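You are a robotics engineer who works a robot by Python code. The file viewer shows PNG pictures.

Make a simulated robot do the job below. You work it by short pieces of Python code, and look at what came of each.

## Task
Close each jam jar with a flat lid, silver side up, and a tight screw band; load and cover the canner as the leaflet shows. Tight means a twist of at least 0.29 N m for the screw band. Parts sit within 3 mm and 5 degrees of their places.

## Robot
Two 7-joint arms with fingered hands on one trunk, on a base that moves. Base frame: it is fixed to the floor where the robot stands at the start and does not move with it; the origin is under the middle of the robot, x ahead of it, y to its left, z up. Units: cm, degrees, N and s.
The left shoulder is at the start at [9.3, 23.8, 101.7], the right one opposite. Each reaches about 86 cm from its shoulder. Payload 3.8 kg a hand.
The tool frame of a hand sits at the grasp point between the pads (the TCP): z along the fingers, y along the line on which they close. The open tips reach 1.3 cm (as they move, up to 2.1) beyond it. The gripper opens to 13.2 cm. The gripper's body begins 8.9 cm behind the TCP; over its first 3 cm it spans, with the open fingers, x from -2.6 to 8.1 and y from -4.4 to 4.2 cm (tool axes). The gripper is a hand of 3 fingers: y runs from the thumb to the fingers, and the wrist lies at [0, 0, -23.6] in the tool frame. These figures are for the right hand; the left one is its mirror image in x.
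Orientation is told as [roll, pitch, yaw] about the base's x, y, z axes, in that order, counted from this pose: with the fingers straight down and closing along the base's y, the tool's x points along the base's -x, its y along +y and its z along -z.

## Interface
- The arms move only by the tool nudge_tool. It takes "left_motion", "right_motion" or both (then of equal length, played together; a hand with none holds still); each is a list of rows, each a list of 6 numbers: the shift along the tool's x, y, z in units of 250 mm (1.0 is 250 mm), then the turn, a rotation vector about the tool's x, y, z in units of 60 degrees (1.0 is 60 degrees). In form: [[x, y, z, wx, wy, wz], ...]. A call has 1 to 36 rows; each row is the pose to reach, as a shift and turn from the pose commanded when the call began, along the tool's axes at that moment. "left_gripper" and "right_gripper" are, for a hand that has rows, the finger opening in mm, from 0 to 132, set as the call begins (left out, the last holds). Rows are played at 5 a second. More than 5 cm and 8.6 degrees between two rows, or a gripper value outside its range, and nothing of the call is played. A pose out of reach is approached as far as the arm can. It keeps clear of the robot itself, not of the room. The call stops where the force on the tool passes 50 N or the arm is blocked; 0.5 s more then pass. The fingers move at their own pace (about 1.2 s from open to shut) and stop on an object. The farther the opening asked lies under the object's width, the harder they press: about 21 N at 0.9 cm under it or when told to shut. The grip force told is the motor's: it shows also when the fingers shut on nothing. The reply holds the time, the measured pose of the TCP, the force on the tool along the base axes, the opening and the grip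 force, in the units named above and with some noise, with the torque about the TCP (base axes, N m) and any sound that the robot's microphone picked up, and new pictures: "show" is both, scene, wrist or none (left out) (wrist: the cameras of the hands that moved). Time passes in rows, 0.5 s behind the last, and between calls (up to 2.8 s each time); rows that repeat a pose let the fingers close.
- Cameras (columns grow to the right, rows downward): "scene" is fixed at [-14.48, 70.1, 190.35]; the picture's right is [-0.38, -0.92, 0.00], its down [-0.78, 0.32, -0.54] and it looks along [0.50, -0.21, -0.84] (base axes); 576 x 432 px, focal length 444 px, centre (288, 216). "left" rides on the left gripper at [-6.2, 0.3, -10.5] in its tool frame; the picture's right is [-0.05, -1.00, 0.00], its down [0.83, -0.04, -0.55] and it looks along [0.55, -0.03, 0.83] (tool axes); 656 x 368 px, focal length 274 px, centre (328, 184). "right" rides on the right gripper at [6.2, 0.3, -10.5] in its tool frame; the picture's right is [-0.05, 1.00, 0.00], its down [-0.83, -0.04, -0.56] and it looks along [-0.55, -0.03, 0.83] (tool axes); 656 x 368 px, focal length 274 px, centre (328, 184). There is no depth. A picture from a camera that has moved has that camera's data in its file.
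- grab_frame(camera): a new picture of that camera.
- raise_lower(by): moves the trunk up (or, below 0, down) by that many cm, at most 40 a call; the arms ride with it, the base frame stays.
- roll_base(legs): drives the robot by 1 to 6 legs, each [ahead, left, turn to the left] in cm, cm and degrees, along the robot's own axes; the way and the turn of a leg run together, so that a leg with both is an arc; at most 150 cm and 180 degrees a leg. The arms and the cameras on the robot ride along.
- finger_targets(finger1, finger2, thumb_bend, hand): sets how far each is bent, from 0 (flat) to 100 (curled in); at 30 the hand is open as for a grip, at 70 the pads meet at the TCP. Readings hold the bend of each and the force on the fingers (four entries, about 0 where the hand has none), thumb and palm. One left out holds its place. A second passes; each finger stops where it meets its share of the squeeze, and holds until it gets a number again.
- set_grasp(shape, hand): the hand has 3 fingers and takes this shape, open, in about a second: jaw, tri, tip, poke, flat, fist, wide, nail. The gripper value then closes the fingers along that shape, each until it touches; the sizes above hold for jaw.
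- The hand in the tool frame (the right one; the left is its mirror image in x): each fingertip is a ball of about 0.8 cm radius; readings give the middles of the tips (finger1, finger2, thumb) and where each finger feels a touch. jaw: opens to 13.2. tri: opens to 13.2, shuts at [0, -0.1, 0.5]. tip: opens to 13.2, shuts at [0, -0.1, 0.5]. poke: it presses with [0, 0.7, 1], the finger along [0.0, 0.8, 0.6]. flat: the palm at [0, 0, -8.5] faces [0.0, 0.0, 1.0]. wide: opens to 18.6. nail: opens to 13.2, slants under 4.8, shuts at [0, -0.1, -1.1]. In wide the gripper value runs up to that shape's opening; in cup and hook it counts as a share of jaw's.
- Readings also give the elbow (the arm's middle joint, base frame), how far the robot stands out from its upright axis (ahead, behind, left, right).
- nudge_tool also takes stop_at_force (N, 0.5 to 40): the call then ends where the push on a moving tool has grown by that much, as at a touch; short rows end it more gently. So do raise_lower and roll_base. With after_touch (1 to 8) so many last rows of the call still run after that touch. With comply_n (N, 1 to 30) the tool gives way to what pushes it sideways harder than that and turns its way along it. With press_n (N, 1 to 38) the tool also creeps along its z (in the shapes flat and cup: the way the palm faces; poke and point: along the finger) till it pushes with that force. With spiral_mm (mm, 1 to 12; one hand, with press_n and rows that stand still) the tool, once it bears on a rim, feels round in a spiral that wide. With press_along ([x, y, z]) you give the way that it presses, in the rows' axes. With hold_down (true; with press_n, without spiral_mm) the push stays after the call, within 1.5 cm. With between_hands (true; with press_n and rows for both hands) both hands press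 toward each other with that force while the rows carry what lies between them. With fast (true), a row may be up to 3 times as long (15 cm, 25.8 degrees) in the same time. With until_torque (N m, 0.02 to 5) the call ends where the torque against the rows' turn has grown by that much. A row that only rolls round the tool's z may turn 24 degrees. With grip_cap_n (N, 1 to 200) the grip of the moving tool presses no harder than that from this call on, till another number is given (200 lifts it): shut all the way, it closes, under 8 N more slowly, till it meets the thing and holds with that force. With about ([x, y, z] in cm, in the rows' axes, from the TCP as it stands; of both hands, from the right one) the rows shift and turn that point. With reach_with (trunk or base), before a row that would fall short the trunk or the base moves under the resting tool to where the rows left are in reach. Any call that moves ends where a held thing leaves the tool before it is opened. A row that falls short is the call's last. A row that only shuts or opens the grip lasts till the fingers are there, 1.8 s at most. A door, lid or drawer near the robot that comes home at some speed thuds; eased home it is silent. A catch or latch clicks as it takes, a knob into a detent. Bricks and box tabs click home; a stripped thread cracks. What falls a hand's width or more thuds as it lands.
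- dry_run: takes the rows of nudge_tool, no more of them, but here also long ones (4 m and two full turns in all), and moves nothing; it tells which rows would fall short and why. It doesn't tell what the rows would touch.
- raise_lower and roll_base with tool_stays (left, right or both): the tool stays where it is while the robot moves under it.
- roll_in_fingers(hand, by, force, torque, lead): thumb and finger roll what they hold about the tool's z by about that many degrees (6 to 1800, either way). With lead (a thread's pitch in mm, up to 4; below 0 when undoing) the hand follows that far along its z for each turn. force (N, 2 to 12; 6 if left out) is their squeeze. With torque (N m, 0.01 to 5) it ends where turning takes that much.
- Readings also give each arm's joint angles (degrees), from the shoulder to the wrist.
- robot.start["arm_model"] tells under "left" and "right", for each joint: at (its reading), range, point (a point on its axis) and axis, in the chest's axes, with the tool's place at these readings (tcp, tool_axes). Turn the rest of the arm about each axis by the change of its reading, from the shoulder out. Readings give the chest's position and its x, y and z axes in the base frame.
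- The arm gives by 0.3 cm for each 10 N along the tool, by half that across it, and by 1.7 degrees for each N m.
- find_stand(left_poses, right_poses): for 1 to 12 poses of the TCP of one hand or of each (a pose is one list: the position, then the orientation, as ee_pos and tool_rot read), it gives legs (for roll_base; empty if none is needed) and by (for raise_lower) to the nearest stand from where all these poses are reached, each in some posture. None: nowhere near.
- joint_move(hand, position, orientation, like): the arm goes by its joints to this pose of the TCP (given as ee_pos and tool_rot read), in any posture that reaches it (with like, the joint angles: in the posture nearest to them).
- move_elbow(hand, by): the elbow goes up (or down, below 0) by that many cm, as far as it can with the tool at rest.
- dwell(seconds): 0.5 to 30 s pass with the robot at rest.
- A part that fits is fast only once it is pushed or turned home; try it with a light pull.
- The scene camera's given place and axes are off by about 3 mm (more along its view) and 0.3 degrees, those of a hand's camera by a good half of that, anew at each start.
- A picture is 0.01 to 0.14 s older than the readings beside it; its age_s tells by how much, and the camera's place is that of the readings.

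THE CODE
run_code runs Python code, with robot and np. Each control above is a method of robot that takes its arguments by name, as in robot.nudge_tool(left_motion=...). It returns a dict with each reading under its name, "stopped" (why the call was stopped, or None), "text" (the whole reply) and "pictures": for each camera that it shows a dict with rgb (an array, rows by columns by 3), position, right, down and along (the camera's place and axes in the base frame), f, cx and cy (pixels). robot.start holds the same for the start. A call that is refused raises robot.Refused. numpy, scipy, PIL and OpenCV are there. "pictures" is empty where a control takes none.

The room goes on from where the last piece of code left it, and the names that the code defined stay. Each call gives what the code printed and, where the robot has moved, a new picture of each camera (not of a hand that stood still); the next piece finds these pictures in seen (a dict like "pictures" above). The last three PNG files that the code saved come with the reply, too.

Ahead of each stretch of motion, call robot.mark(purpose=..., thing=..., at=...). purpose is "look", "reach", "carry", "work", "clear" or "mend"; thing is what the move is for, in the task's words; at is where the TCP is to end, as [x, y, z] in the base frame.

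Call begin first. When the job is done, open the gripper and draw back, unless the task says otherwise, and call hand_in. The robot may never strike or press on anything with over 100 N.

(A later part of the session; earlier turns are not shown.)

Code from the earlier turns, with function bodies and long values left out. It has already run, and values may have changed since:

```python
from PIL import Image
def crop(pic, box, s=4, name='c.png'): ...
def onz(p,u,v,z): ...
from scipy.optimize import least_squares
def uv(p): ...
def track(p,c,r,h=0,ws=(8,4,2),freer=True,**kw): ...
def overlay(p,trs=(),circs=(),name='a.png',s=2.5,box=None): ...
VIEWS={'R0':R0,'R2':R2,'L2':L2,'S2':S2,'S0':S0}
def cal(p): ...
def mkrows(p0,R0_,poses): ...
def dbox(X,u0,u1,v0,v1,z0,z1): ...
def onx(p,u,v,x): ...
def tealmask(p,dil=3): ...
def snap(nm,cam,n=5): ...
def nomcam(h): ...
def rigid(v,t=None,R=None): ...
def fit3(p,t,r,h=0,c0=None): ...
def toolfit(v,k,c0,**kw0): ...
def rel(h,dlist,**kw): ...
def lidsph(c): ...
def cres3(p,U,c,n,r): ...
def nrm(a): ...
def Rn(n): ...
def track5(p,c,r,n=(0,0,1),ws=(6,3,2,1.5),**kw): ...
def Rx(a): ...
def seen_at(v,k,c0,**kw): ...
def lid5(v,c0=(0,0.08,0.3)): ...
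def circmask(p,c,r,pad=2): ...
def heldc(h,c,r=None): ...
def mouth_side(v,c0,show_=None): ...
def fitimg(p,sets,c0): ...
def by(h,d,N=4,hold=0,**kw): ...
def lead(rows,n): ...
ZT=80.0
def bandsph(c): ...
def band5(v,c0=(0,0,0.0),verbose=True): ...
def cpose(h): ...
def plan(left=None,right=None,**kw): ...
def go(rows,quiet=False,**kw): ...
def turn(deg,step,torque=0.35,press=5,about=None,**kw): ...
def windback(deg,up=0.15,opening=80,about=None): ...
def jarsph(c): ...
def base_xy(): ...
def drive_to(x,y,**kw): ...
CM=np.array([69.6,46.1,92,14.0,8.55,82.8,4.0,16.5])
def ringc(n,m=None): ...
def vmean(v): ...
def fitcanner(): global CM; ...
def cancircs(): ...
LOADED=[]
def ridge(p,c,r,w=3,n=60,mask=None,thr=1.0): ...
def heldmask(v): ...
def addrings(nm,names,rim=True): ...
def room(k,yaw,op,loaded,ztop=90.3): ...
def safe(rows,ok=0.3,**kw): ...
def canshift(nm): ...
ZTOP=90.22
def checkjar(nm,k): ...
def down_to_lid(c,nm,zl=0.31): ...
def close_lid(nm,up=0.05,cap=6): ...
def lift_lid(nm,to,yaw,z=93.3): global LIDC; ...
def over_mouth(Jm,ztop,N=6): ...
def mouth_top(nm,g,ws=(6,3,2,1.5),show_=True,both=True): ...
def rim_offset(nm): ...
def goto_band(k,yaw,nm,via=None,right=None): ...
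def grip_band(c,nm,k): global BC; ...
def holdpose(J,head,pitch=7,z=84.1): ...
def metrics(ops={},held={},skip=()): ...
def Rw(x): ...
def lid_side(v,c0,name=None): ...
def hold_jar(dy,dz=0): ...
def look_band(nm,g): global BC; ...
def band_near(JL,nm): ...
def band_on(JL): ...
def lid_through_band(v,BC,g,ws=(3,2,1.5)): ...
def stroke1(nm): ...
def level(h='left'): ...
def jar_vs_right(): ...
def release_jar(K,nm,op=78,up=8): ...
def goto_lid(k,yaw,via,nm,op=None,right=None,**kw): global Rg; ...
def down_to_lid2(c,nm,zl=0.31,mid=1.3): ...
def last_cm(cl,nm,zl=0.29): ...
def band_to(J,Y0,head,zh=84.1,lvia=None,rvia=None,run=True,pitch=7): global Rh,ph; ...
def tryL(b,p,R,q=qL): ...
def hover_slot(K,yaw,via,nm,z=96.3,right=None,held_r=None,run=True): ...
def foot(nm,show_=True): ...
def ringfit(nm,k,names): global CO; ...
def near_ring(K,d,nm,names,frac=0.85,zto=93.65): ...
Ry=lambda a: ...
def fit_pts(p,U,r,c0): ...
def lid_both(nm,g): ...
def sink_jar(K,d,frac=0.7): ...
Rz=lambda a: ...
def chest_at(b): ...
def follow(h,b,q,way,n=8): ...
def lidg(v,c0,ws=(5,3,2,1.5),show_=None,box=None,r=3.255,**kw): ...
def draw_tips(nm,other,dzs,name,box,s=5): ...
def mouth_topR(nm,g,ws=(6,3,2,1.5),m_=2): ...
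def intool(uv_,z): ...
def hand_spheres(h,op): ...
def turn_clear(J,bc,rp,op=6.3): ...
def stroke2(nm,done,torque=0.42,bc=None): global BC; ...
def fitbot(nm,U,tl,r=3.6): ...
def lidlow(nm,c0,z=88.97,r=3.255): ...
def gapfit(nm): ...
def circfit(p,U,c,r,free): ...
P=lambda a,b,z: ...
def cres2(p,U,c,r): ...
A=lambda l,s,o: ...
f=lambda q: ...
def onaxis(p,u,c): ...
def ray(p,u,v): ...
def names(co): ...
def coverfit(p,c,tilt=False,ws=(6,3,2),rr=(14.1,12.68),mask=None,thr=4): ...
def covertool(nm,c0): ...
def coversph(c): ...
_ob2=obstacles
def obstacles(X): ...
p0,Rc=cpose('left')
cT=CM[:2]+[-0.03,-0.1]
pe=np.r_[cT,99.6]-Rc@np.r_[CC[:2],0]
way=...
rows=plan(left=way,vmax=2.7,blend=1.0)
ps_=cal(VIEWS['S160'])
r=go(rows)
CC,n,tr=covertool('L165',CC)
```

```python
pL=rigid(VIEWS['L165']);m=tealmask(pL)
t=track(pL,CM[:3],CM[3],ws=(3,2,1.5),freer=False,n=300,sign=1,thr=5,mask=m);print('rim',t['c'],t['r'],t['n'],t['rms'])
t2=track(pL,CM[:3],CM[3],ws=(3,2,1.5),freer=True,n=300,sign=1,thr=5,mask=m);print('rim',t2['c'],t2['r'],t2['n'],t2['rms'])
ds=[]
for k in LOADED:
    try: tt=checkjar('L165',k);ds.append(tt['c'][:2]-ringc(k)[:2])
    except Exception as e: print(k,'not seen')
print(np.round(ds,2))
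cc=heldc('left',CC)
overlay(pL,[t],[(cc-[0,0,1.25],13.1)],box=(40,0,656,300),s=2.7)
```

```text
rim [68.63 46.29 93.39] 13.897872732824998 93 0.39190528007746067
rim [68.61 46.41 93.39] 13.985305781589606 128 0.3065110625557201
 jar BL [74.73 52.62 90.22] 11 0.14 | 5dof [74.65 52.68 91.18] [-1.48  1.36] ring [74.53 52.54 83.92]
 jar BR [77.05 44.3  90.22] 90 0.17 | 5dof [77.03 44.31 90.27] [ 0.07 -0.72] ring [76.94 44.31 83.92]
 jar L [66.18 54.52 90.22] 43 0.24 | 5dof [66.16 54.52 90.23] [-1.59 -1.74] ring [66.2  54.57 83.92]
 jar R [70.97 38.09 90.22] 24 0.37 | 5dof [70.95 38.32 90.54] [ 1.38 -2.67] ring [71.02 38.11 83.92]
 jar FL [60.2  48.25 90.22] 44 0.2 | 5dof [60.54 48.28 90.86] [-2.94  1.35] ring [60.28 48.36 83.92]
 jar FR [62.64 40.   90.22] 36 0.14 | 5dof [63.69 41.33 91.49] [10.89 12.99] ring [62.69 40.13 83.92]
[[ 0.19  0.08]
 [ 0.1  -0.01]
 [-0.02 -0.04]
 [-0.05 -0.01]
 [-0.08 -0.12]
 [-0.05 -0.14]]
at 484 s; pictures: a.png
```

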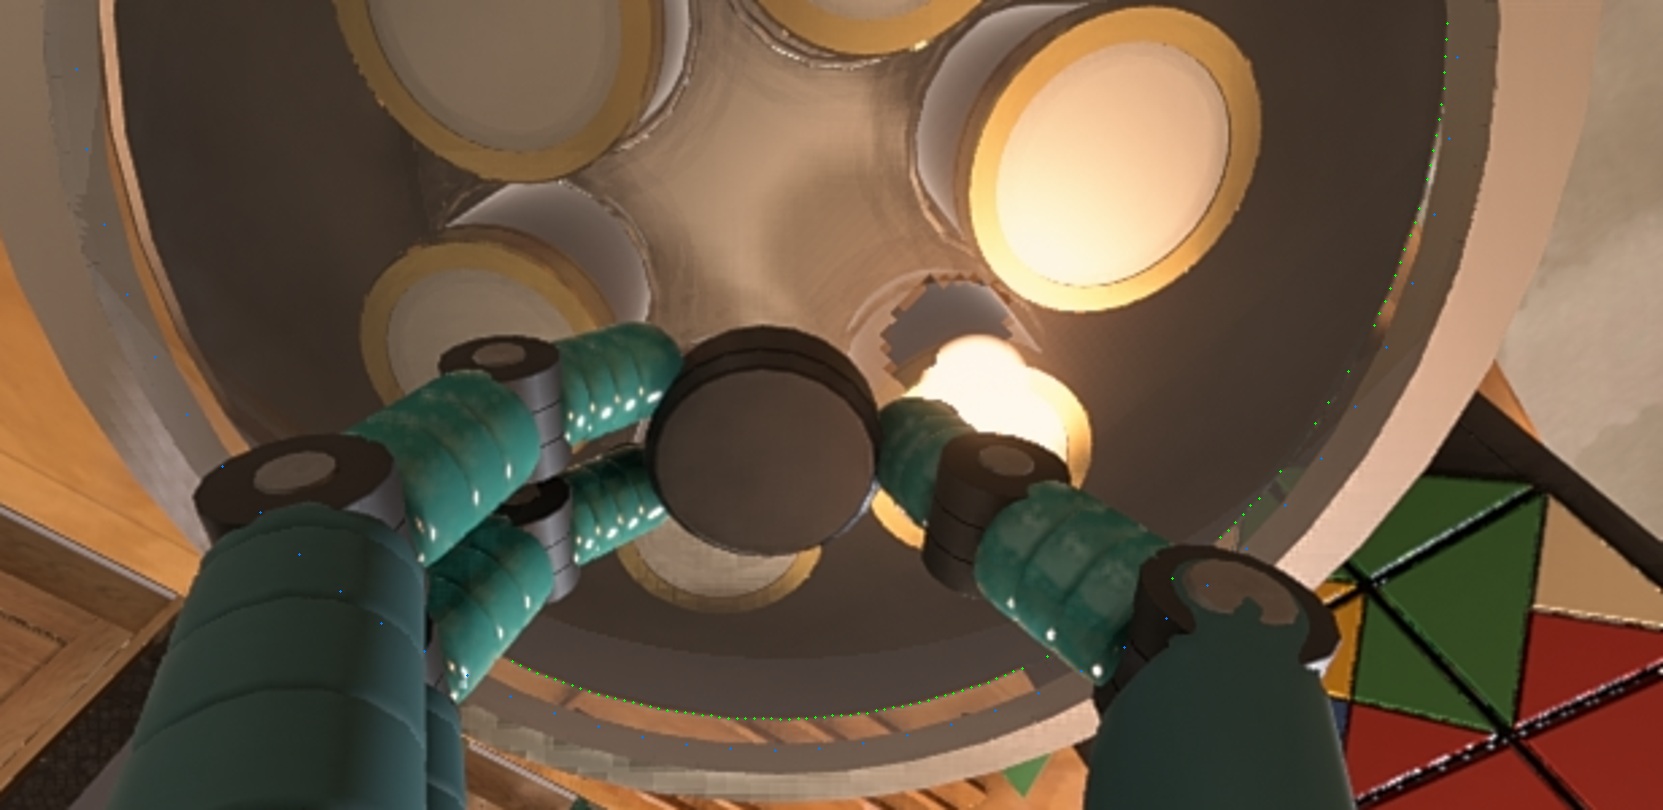

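```python
p0,Rc=cpose('left');d=np.r_[np.array([68.62,46.32])-cc[:2],0]*0.9
r=go({'left_motion':mkrows(p0,Rc,[(p0+0.5*d+[0,0,-0.4],Rc),(p0+d+[0,0,-0.85],Rc),(p0+d+[0,0,-1.15],Rc)])})
def cover_vs_canner(nm):
    global CC
    CC,n,tr=covertool(nm,CC);rd=VIEWS[nm]['rd'];pL=rigid(VIEWS[nm]);cc=heldc('left',CC,rd);ds=[]
    import io,contextlib
    for k in LOADED:
        try:
            with contextlib.redirect_stdout(io.StringIO()): tt=checkjar(nm,k)
            ds.append(tt['c'][:2]-ringc(k)[:2])
        except Exception as e: ds.append([np.nan]*2)
    print(np.round(ds,2).tolist());cj=CM[:2]+np.nanmean(ds,0)+[0,0.03]
    print('cover',cc,'canner by jars',cj,'d',cj-cc[:2]);return cj-cc[:2],pL,tr
snap('L166','left',10);d,pL,tr=cover_vs_canner('L166')
overlay(pL,[],[(np.r_[CM[:2],CM[2]],13.6)],box=(0,0,656,310),s=2.5)
```

```text
t=485.3 stopped=None
 left: p=[68.69, 46.14, 98.2] rot=[0.0, -0.1, 56.8] F=[0.0, -0.2, -6.8] T=[0.0, 0.02, 0.01] open=2.99 grip=20.6
   q=[84.0, 106.2, -70.5, 80.3, -73.4, 86.7, -37.4] elbow=[39.32, 41.32, 122.49]
  extra {'left_touch': [[-0.86, 1.83, 0.48], [1.03, 1.94, 0.58], [-0.05, -1.77, 0.42]], "left joints allow a turn about the tool's z of": [130.0, -210.0]}
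 cover [ 0.01  0.09 -3.1 ] tilt [-0.28  0.55] 0.31 [115, 112]
 in tool [-0.01  0.09  3.1 ] tilt [0.28 0.55]
[[0.23, 0.01], [0.12, -0.04], [0.08, -0.13], [0.01, 0.0], [0.03, -0.2], [0.07, -0.15]]
cover [68.63 46.2  95.1 ] canner by jars [68.7  46.28] d [0.07 0.08]
at 485 s; pictures: scene, left, a.png
```

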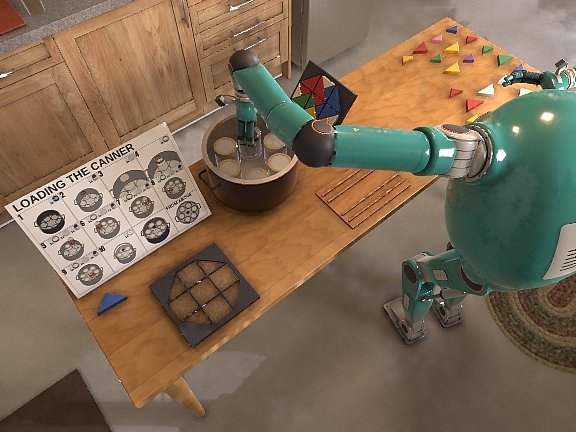

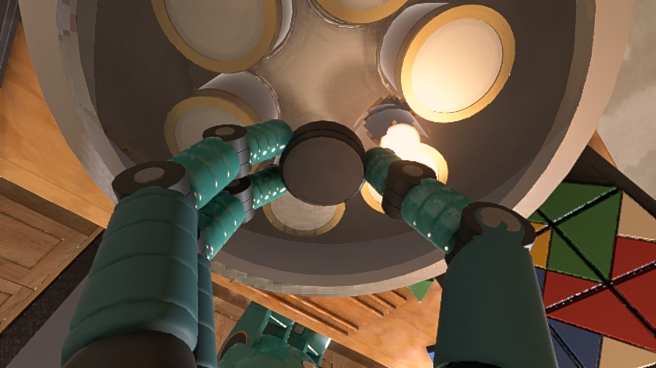

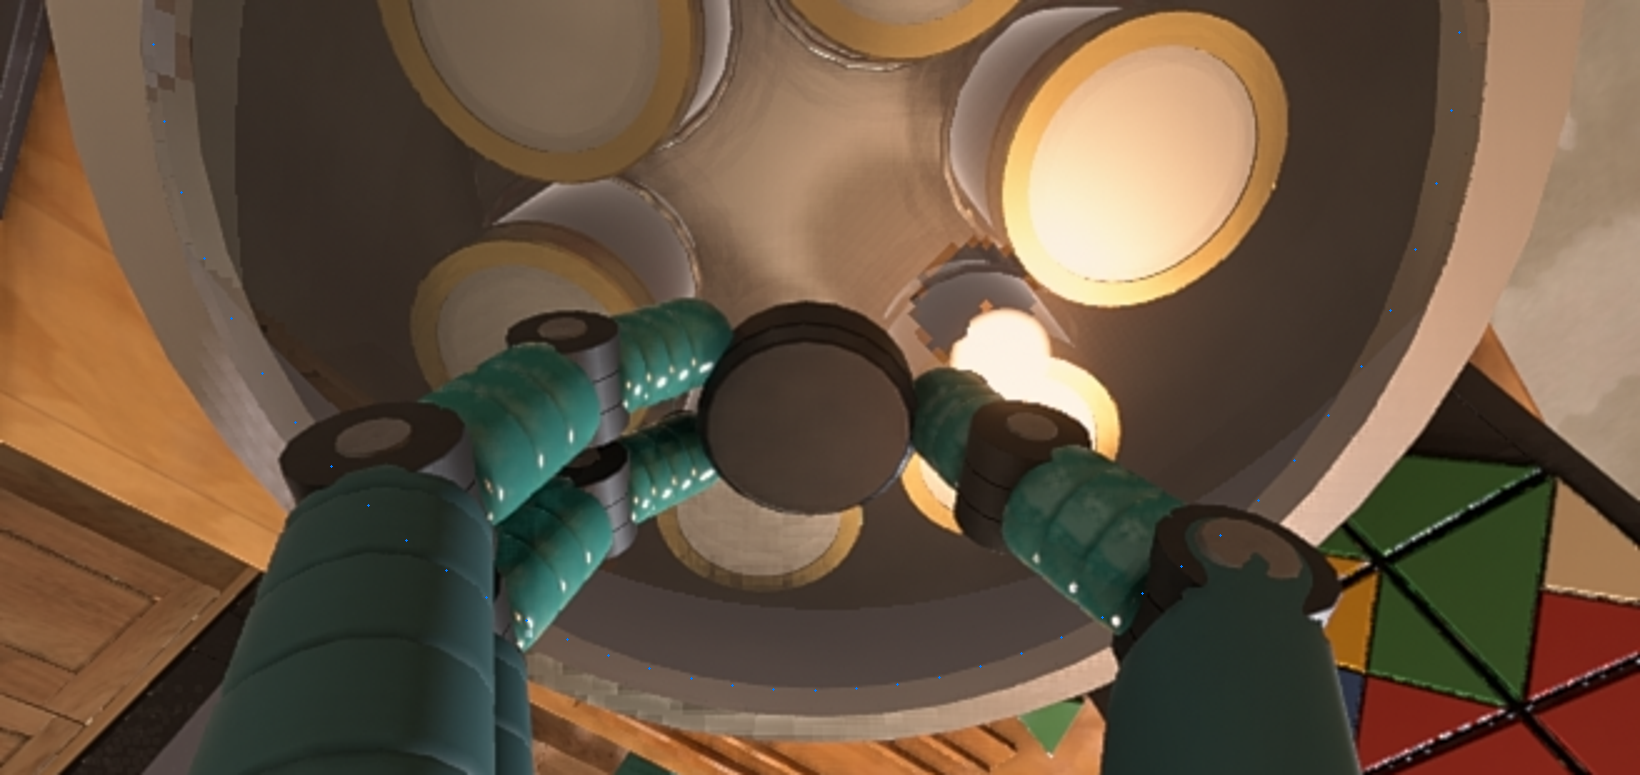

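```python
p0,Rc=cpose('left');dd=np.r_[d*0.7,0]
zs=[0.15,0.35,0.6,0.85,1.05,1.2,1.35,1.5,1.62,1.74,1.86,1.98,2.1]
r=go({'left_motion':mkrows(p0,Rc,[(p0+dd+[0,0,-z],Rc) for z in zs])},stop_at_force=5.5);print(r['left_finger forces'])
snap('L167','left',10);snap('S167','scene',8);d,pL,tr=cover_vs_canner('L167')
x,tr=coverfit(pL,heldc('left',CC),tilt=True)
snap('R167','right',8);crop(VIEWS['S167'],(190,100,315,220),s=8,name='c.png')
```

```text
t=487.9 stopped=stopped in row 10 (left hand): the force on the tool changed by as much as was asked; the commanded pose now lies on the row's line, as far along as the tool got
 left: p=[68.67, 46.18, 97.01] rot=[0.0, -0.1, 56.8] F=[-0.5, 0.0, -4.1] T=[-0.01, 0.01, 0.01] open=3.01 grip=21.4
   q=[82.6, 105.9, -71.0, 80.7, -73.2, 84.8, -37.3] elbow=[38.94, 40.97, 122.39]
  extra {'left_touch': [[-0.93, 1.99, 0.46], [0.95, 1.9, 0.49], [0.03, -1.82, 0.39]], "left joints allow a turn about the tool's z of": [130.0, -210.0], 'stopped in row 10 (left hand)': "the force on the tool changed by as much as was asked; the commanded pose now lies on the row's line, as far along as the tool got"}
[9.9, 11.6, 0.1, 0.1, 19.6, 0.1]
 cover [ 0.02  0.1  -3.09] tilt [0.22 0.05] 0.26 [114, 111]
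 in tool [-0.02  0.1   3.09] tilt [-0.22  0.05]
[[0.2, 0.05], [0.09, 0.0], [0.04, -0.07], [-0.02, -0.02], [-0.01, -0.14], [0.02, -0.09]]
cover [68.6  46.25 93.92] canner by jars [68.66 46.32] d [0.06 0.07]
 cover [68.61 46.26 93.92] tilt [0.05 0.15] 0.26 [111, 111]
at 488 s; pictures: scene, left, c.png
```

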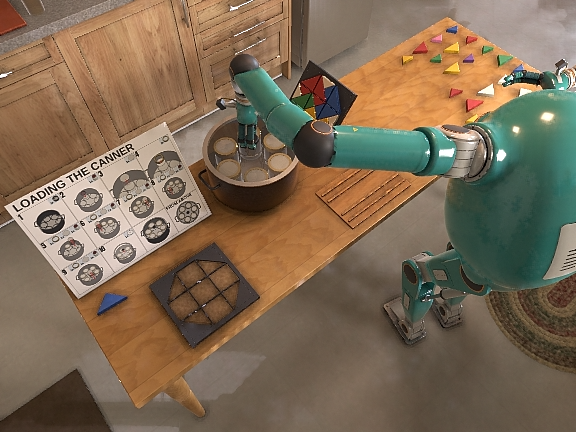

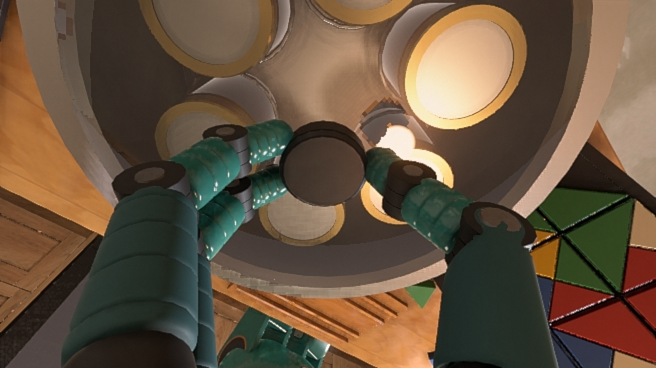

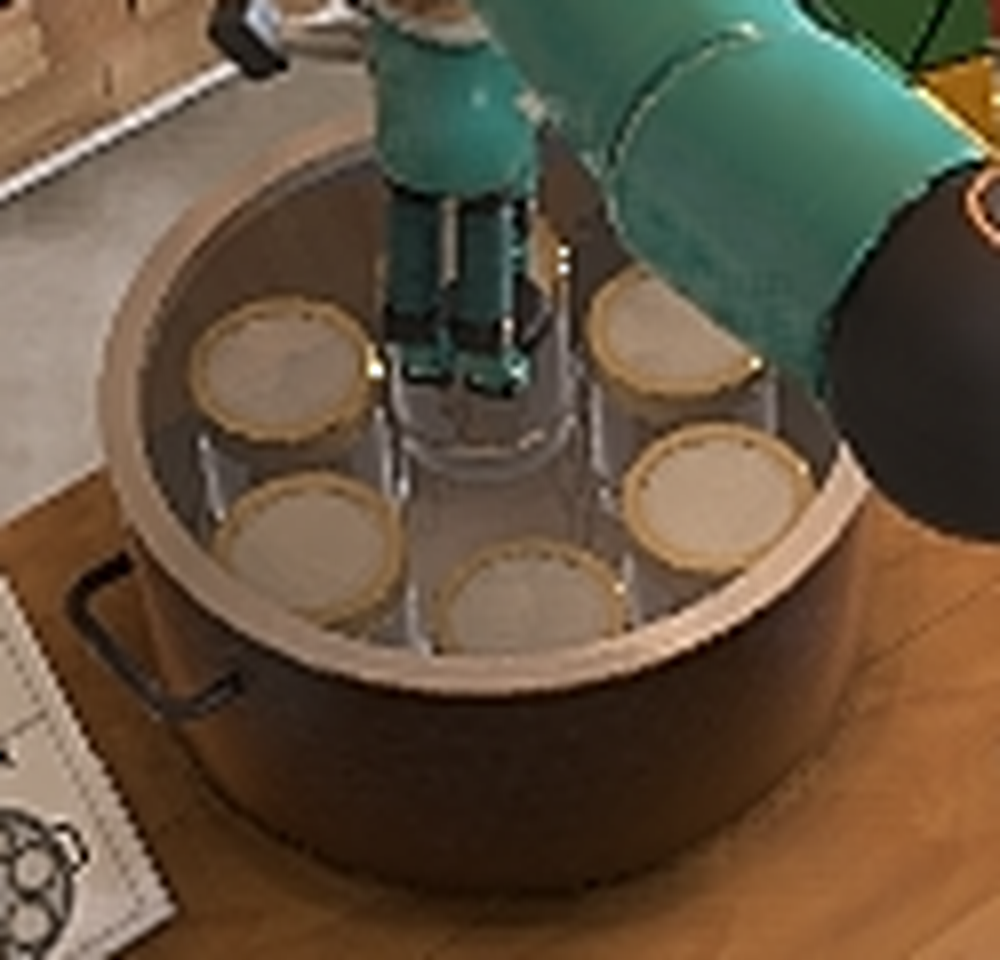

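```python
p0,Rc=cpose('left')
robot.mark(purpose='clear',thing='canner cover',at=[float(p0[0]),float(p0[1]),float(p0[2]+9)])
rows=plan(left=[(p0+[0,0,9],Rc)],vmax=2.4)
rows['left_motion']=[[0,0,0.08/25,0,0,0]]*4+rows['left_motion']
r=go(rows,left_gripper=70)
snap('L168','left',10);pL=rigid(VIEWS['L168'])
x,tr=coverfit(pL,np.array([68.6,46.3,93.9]),tilt=True)
ds=[]
for k in LOADED:
    try: tt=checkjar('L168',k);ds.append(tt['c'][:2]-ringc(k)[:2])
    except Exception as e: print(k,'not seen')
print(np.round(ds,2).tolist(),'canner by jars',CM[:2]+np.mean(ds,0))
overlay(pL,tr,[(np.r_[ringc(k)[:2],ZTOP],2.785) for k in LOADED],s=2.5)
```

```text
t=491.7 stopped=None
 left: p=[68.55, 46.22, 105.96] rot=[0.0, -0.2, 56.8] F=[0.2, 0.1, -0.4] T=[-0.01, -0.02, -0.01] open=6.94 grip=0.1
   q=[90.1, 104.9, -62.9, 74.6, -76.8, 100.7, -38.2] elbow=[39.61, 41.04, 123.09]
  extra {"left joints allow a turn about the tool's z of": [130.0, -210.0]}
 cover [68.55 46.28 93.98] tilt [-0.03  0.11] 0.15 [118, 122]
 jar BL [74.67 52.64 90.22] 14 0.2 | 5dof [74.56 52.74 92.48] [-7.4   8.17] ring [74.53 52.54 83.92]
 jar BR [76.97 44.35 90.22] 90 0.12 | 5dof [77.02 44.29 89.99] [ 0.06 -0.57] ring [76.94 44.31 83.92]
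 jar L [66.22 54.52 90.22] 47 0.21 | 5dof [66.08 54.52 89.72] [ 0.65 -2.48] ring [66.2  54.57 83.92]
 jar R [70.47 37.58 90.22] 33 0.46 | 5dof [70.95 39.25 92.67] [18.04  0.43] ring [71.02 38.11 83.92]
 jar FL [60.25 48.27 90.22] 69 0.23 | 5dof [60.24 48.27 90.11] [-1.71 -0.95] ring [60.28 48.36 83.92]
 jar FR [62.01 40.39 90.22] 33 0.5 | 5dof [62.12 40.6  90.6 ] [-0.88 17.29] ring [62.69 40.13 83.92]
[[0.13, 0.1], [0.02, 0.04], [0.03, -0.05], [-0.55, -0.53], [-0.02, -0.1], [-0.67, 0.26]] canner by jars [68.43 46.29]
at 492 s; pictures: scene, left, a.png
```

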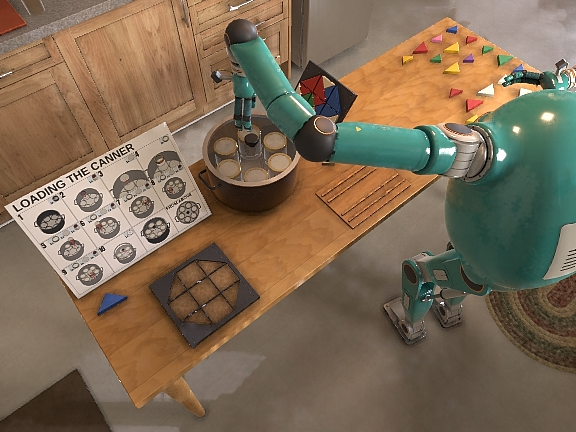

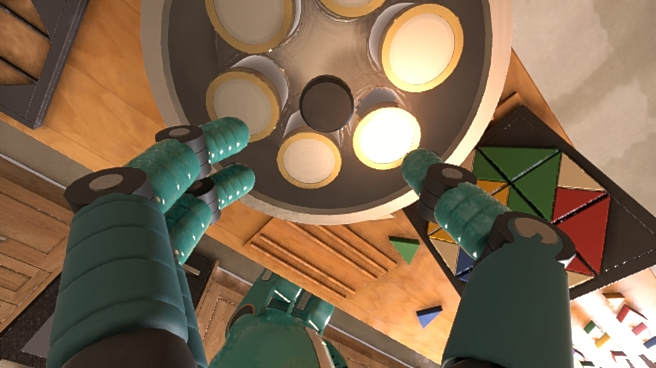

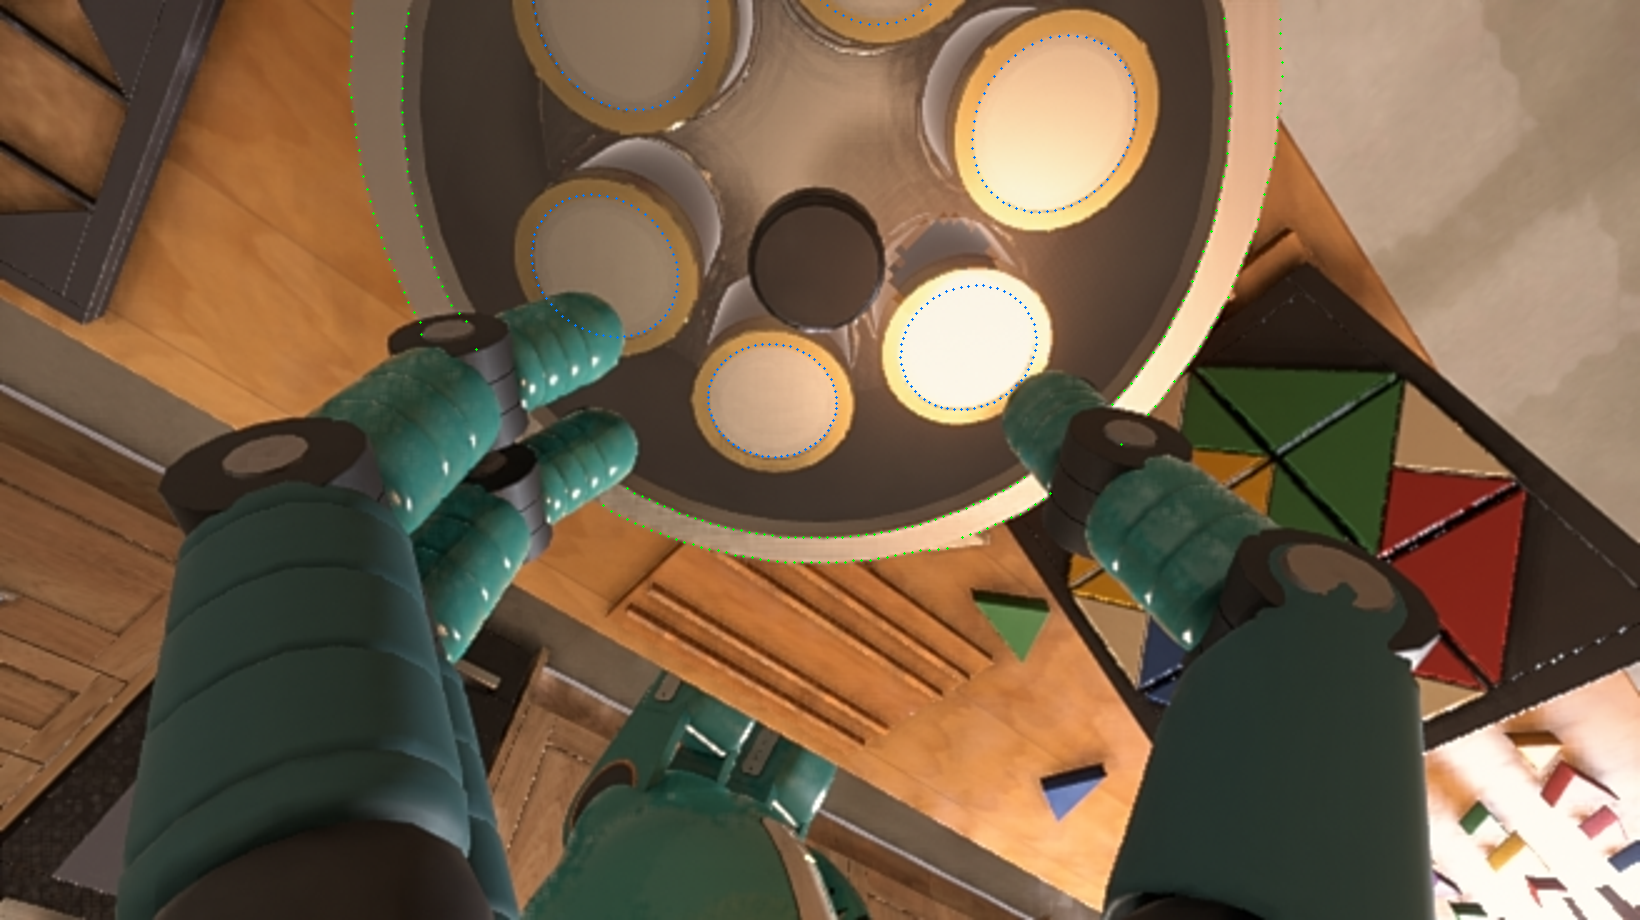

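```python
pR2=rigid(VIEWS['R75'])
for u in((460,581),(520,583),(570,580)):
    X=onz(pR2,*(np.array(u)/6.5+[130,0]),80.0);print('skirt foot r',np.linalg.norm(X[:2]-[83.7,-7.14]).round(2))
for u0,u1 in(((400,541),(400,565)),((500,537),(500,561))):
    X=onz(pR2,*(np.array(u0)/6.5+[130,0]),81.3);o,dv=ray(pR2,*(np.array(u1)/6.5+[130,0]));t_=np.linalg.norm(X[:2]-o[:2])/np.linalg.norm(dv[:2]);print('flange r',np.linalg.norm(X[:2]-[83.7,-7.14]).round(2),'thick',(X[2]-(o+t_*dv)[2]).round(2))
E=[]
for nm in('L154','L155','L156','L157','L158','L165'):
    p_=rigid(VIEWS[nm]);t=track(p_,CM[:3],CM[3],ws=(4,2,1.5),freer=True,n=300,sign=1,thr=6,mask=tealmask(p_));E.append((p_,t['U']));print(nm,t['c'],round(t['r'],2),t['n'],round(t['rms'],2))
s=least_squares(lambda q:np.concatenate([cres2(p_,U,q[:3],q[3]) for p_,U in E]),CM[:4],loss='cauchy',f_scale=.5);print('rim',s.x,np.median(abs(s.fun)))
snap('R168','right',8);crop(VIEWS['R168'],(230,0,430,60),s=7,name='c.png');crop(VIEWS['R75'],(130,55,230,100),s=14,name='d.png')
```

```text
skirt foot r 12.74
skirt foot r 13.0
skirt foot r 13.06
flange r 14.33 thick 0.37
flange r 14.45 thick 0.37
L154 [68.67 46.23 93.39] 13.83 58 0.38
L155 [68.61 46.37 93.39] 13.92 67 0.36
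L156 [68.6  46.22 93.39] 13.86 80 0.37
L157 [68.74 46.32 93.39] 14.2 55 0.37
L158 [68.69 46.14 93.39] 13.84 109 0.37
L165 [68.61 46.41 93.39] 13.99 125 0.3
rim [68.66 46.39 93.69 13.7 ] 0.5870301160283465
at 492 s; pictures: c.png, d.png
```

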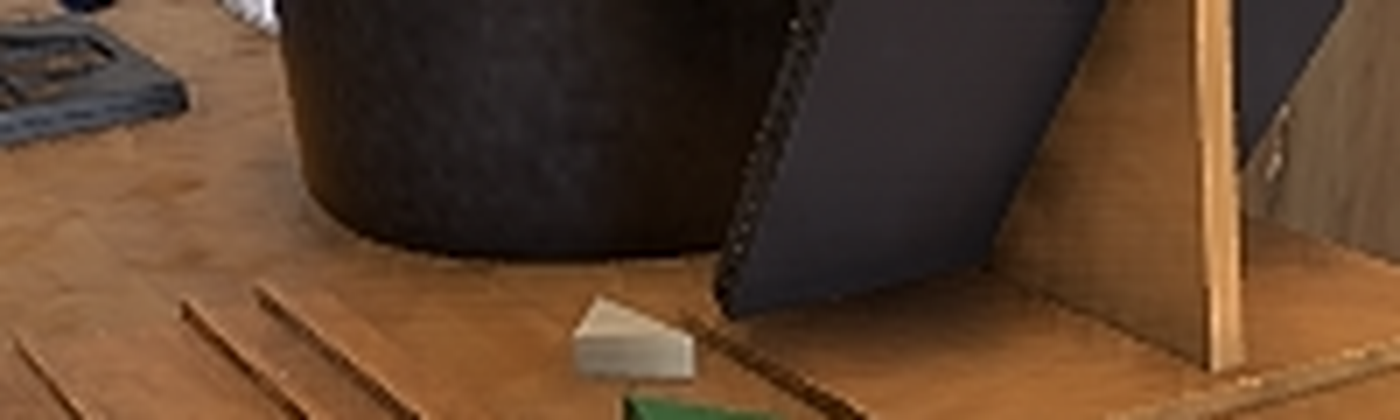

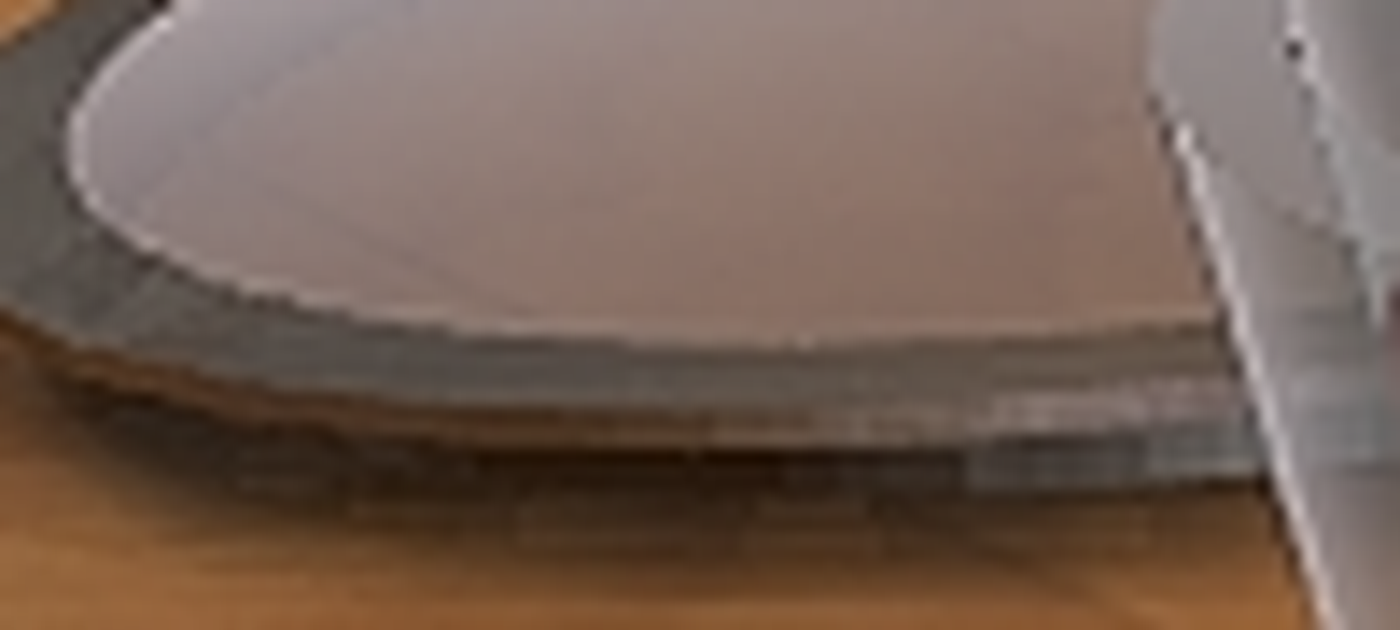

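```python
p0,Rc=cpose('left');pe=np.array([50,40,108.5])
rows=plan(left=[(pe,Rc)],vmax=3.2)
print(robot.dry_run(**rows)['text'])
robot.mark(purpose='clear',thing='canner cover',at=[float(v) for v in pe])
r=go(rows)
snap('S169','scene',10);snap('L169','left',6)
first=[k for k in VIEWS if k.startswith('S')][0];print(first)
a=robot.start['pictures']['scene']['rgb'] if 'scene' in robot.start.get('pictures',{}) else VIEWS[first]['rgb']
im=np.concatenate([a[:432].astype(float),VIEWS['S169']['rgb'].astype(float)],0);Image.fromarray(im.astype(np.uint8)).resize((576*2,864*2),Image.LANCZOS).save('c.png')
ps_=cal(VIEWS['S169']);overlay(ps_,[],[(np.r_[CM[:2],93.95],14.1)]+[(np.r_[ringc(k)[:2],ZTOP],3.55) for k in LOADED],box=(190,100,315,220),s=8,name='d.png')
```

```text
every row is in reach
left fingertips at the last pose, as now bent (base frame): [[47.1, 43.2, 107.9], [45.9, 41.2, 107.8], [53.7, 37.5, 108.0]]
t=493.7 stopped=None
 left: p=[50.05, 39.99, 108.44] rot=[-0.1, -0.2, 56.8] F=[0.3, -0.5, -0.1] T=[0.0, -0.01, -0.03] open=6.94 grip=0.1
   q=[93.4, 140.9, -68.0, 114.8, -62.3, 95.6, -32.8] elbow=[20.47, 37.31, 127.52]
  extra {"left joints allow a turn about the tool's z of": [140.0, -210.0]}
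S2
at 494 s; pictures: scene, left, c.png, d.png
```

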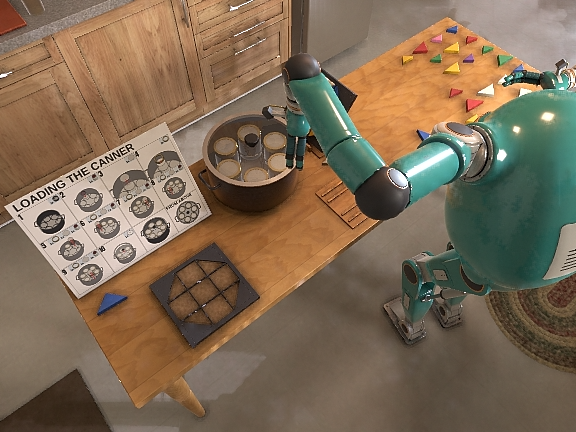

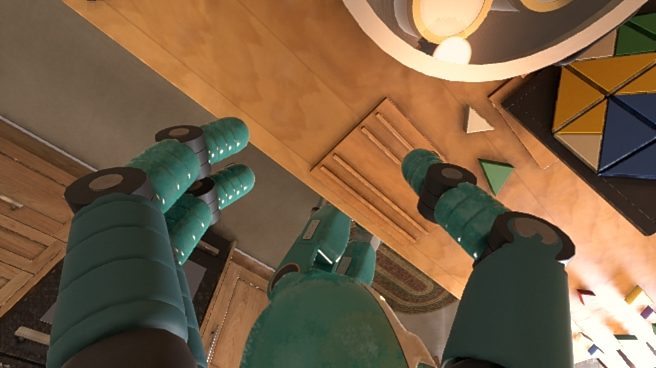

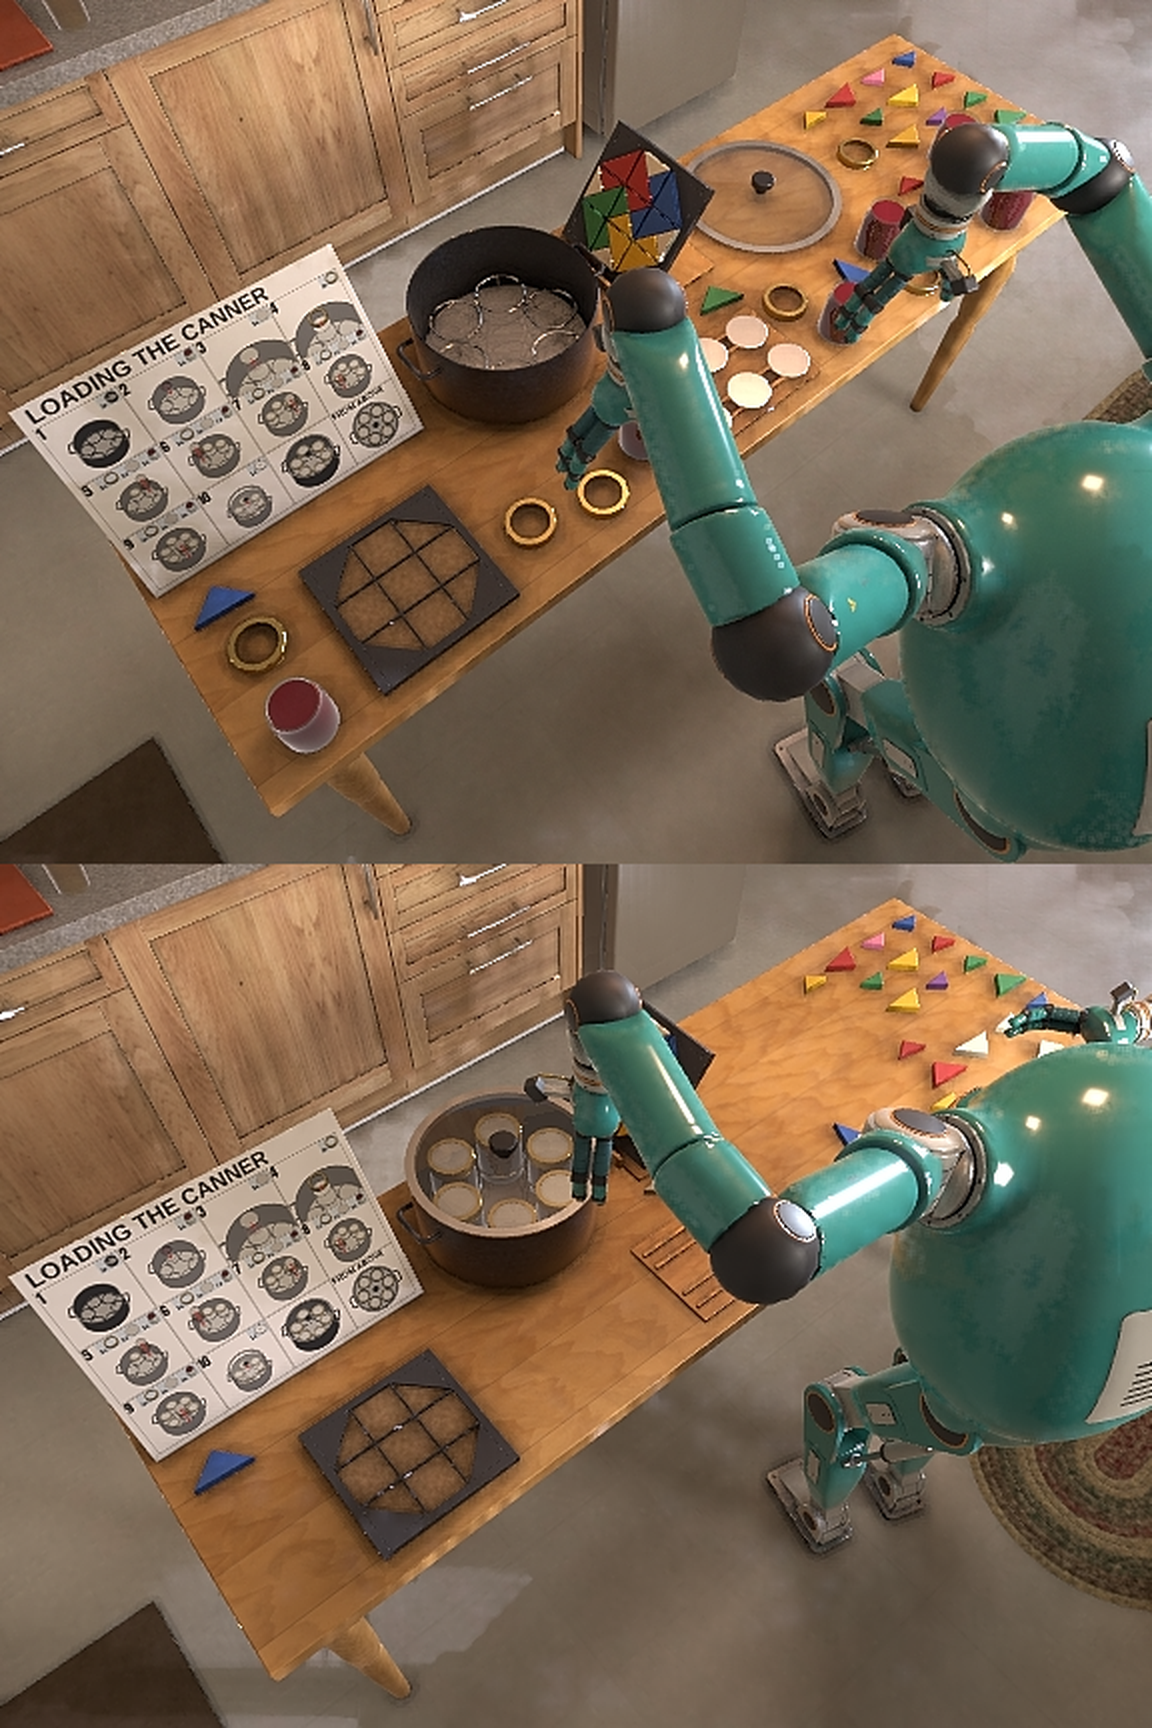

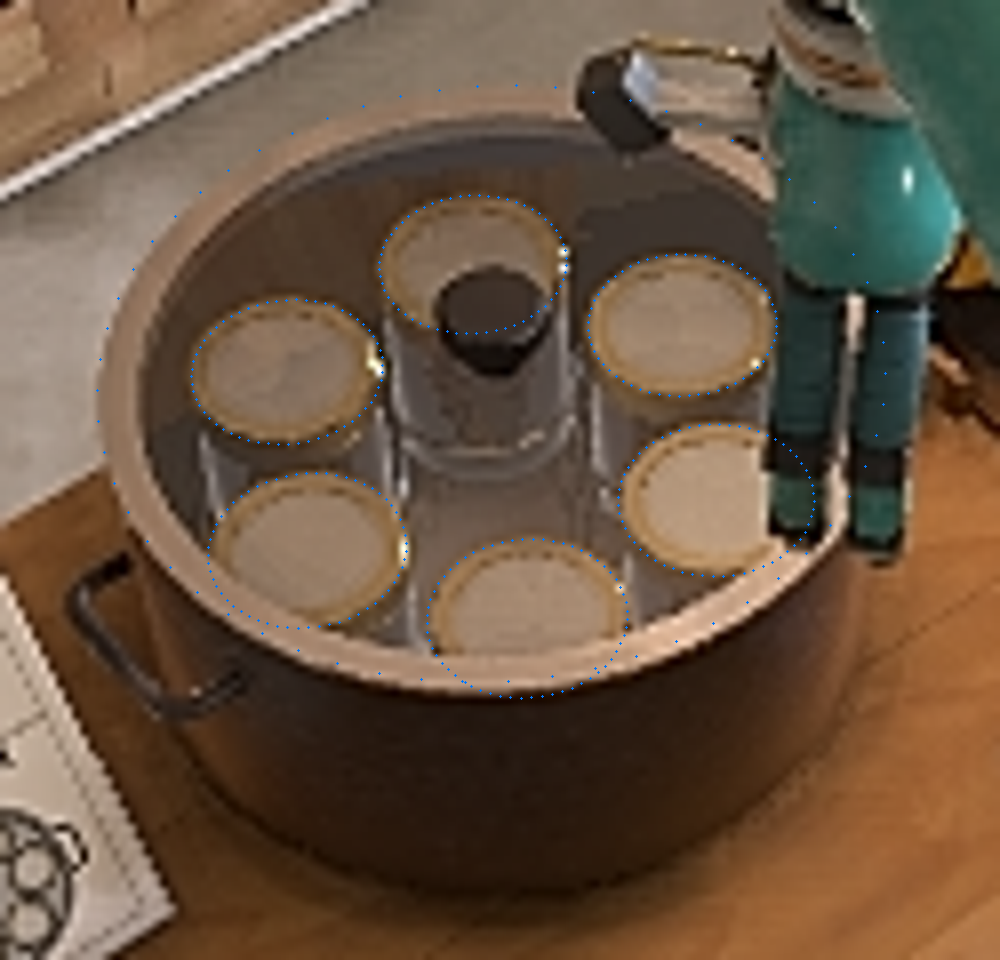

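Request:
hand_in()

```text
Handed in.
```

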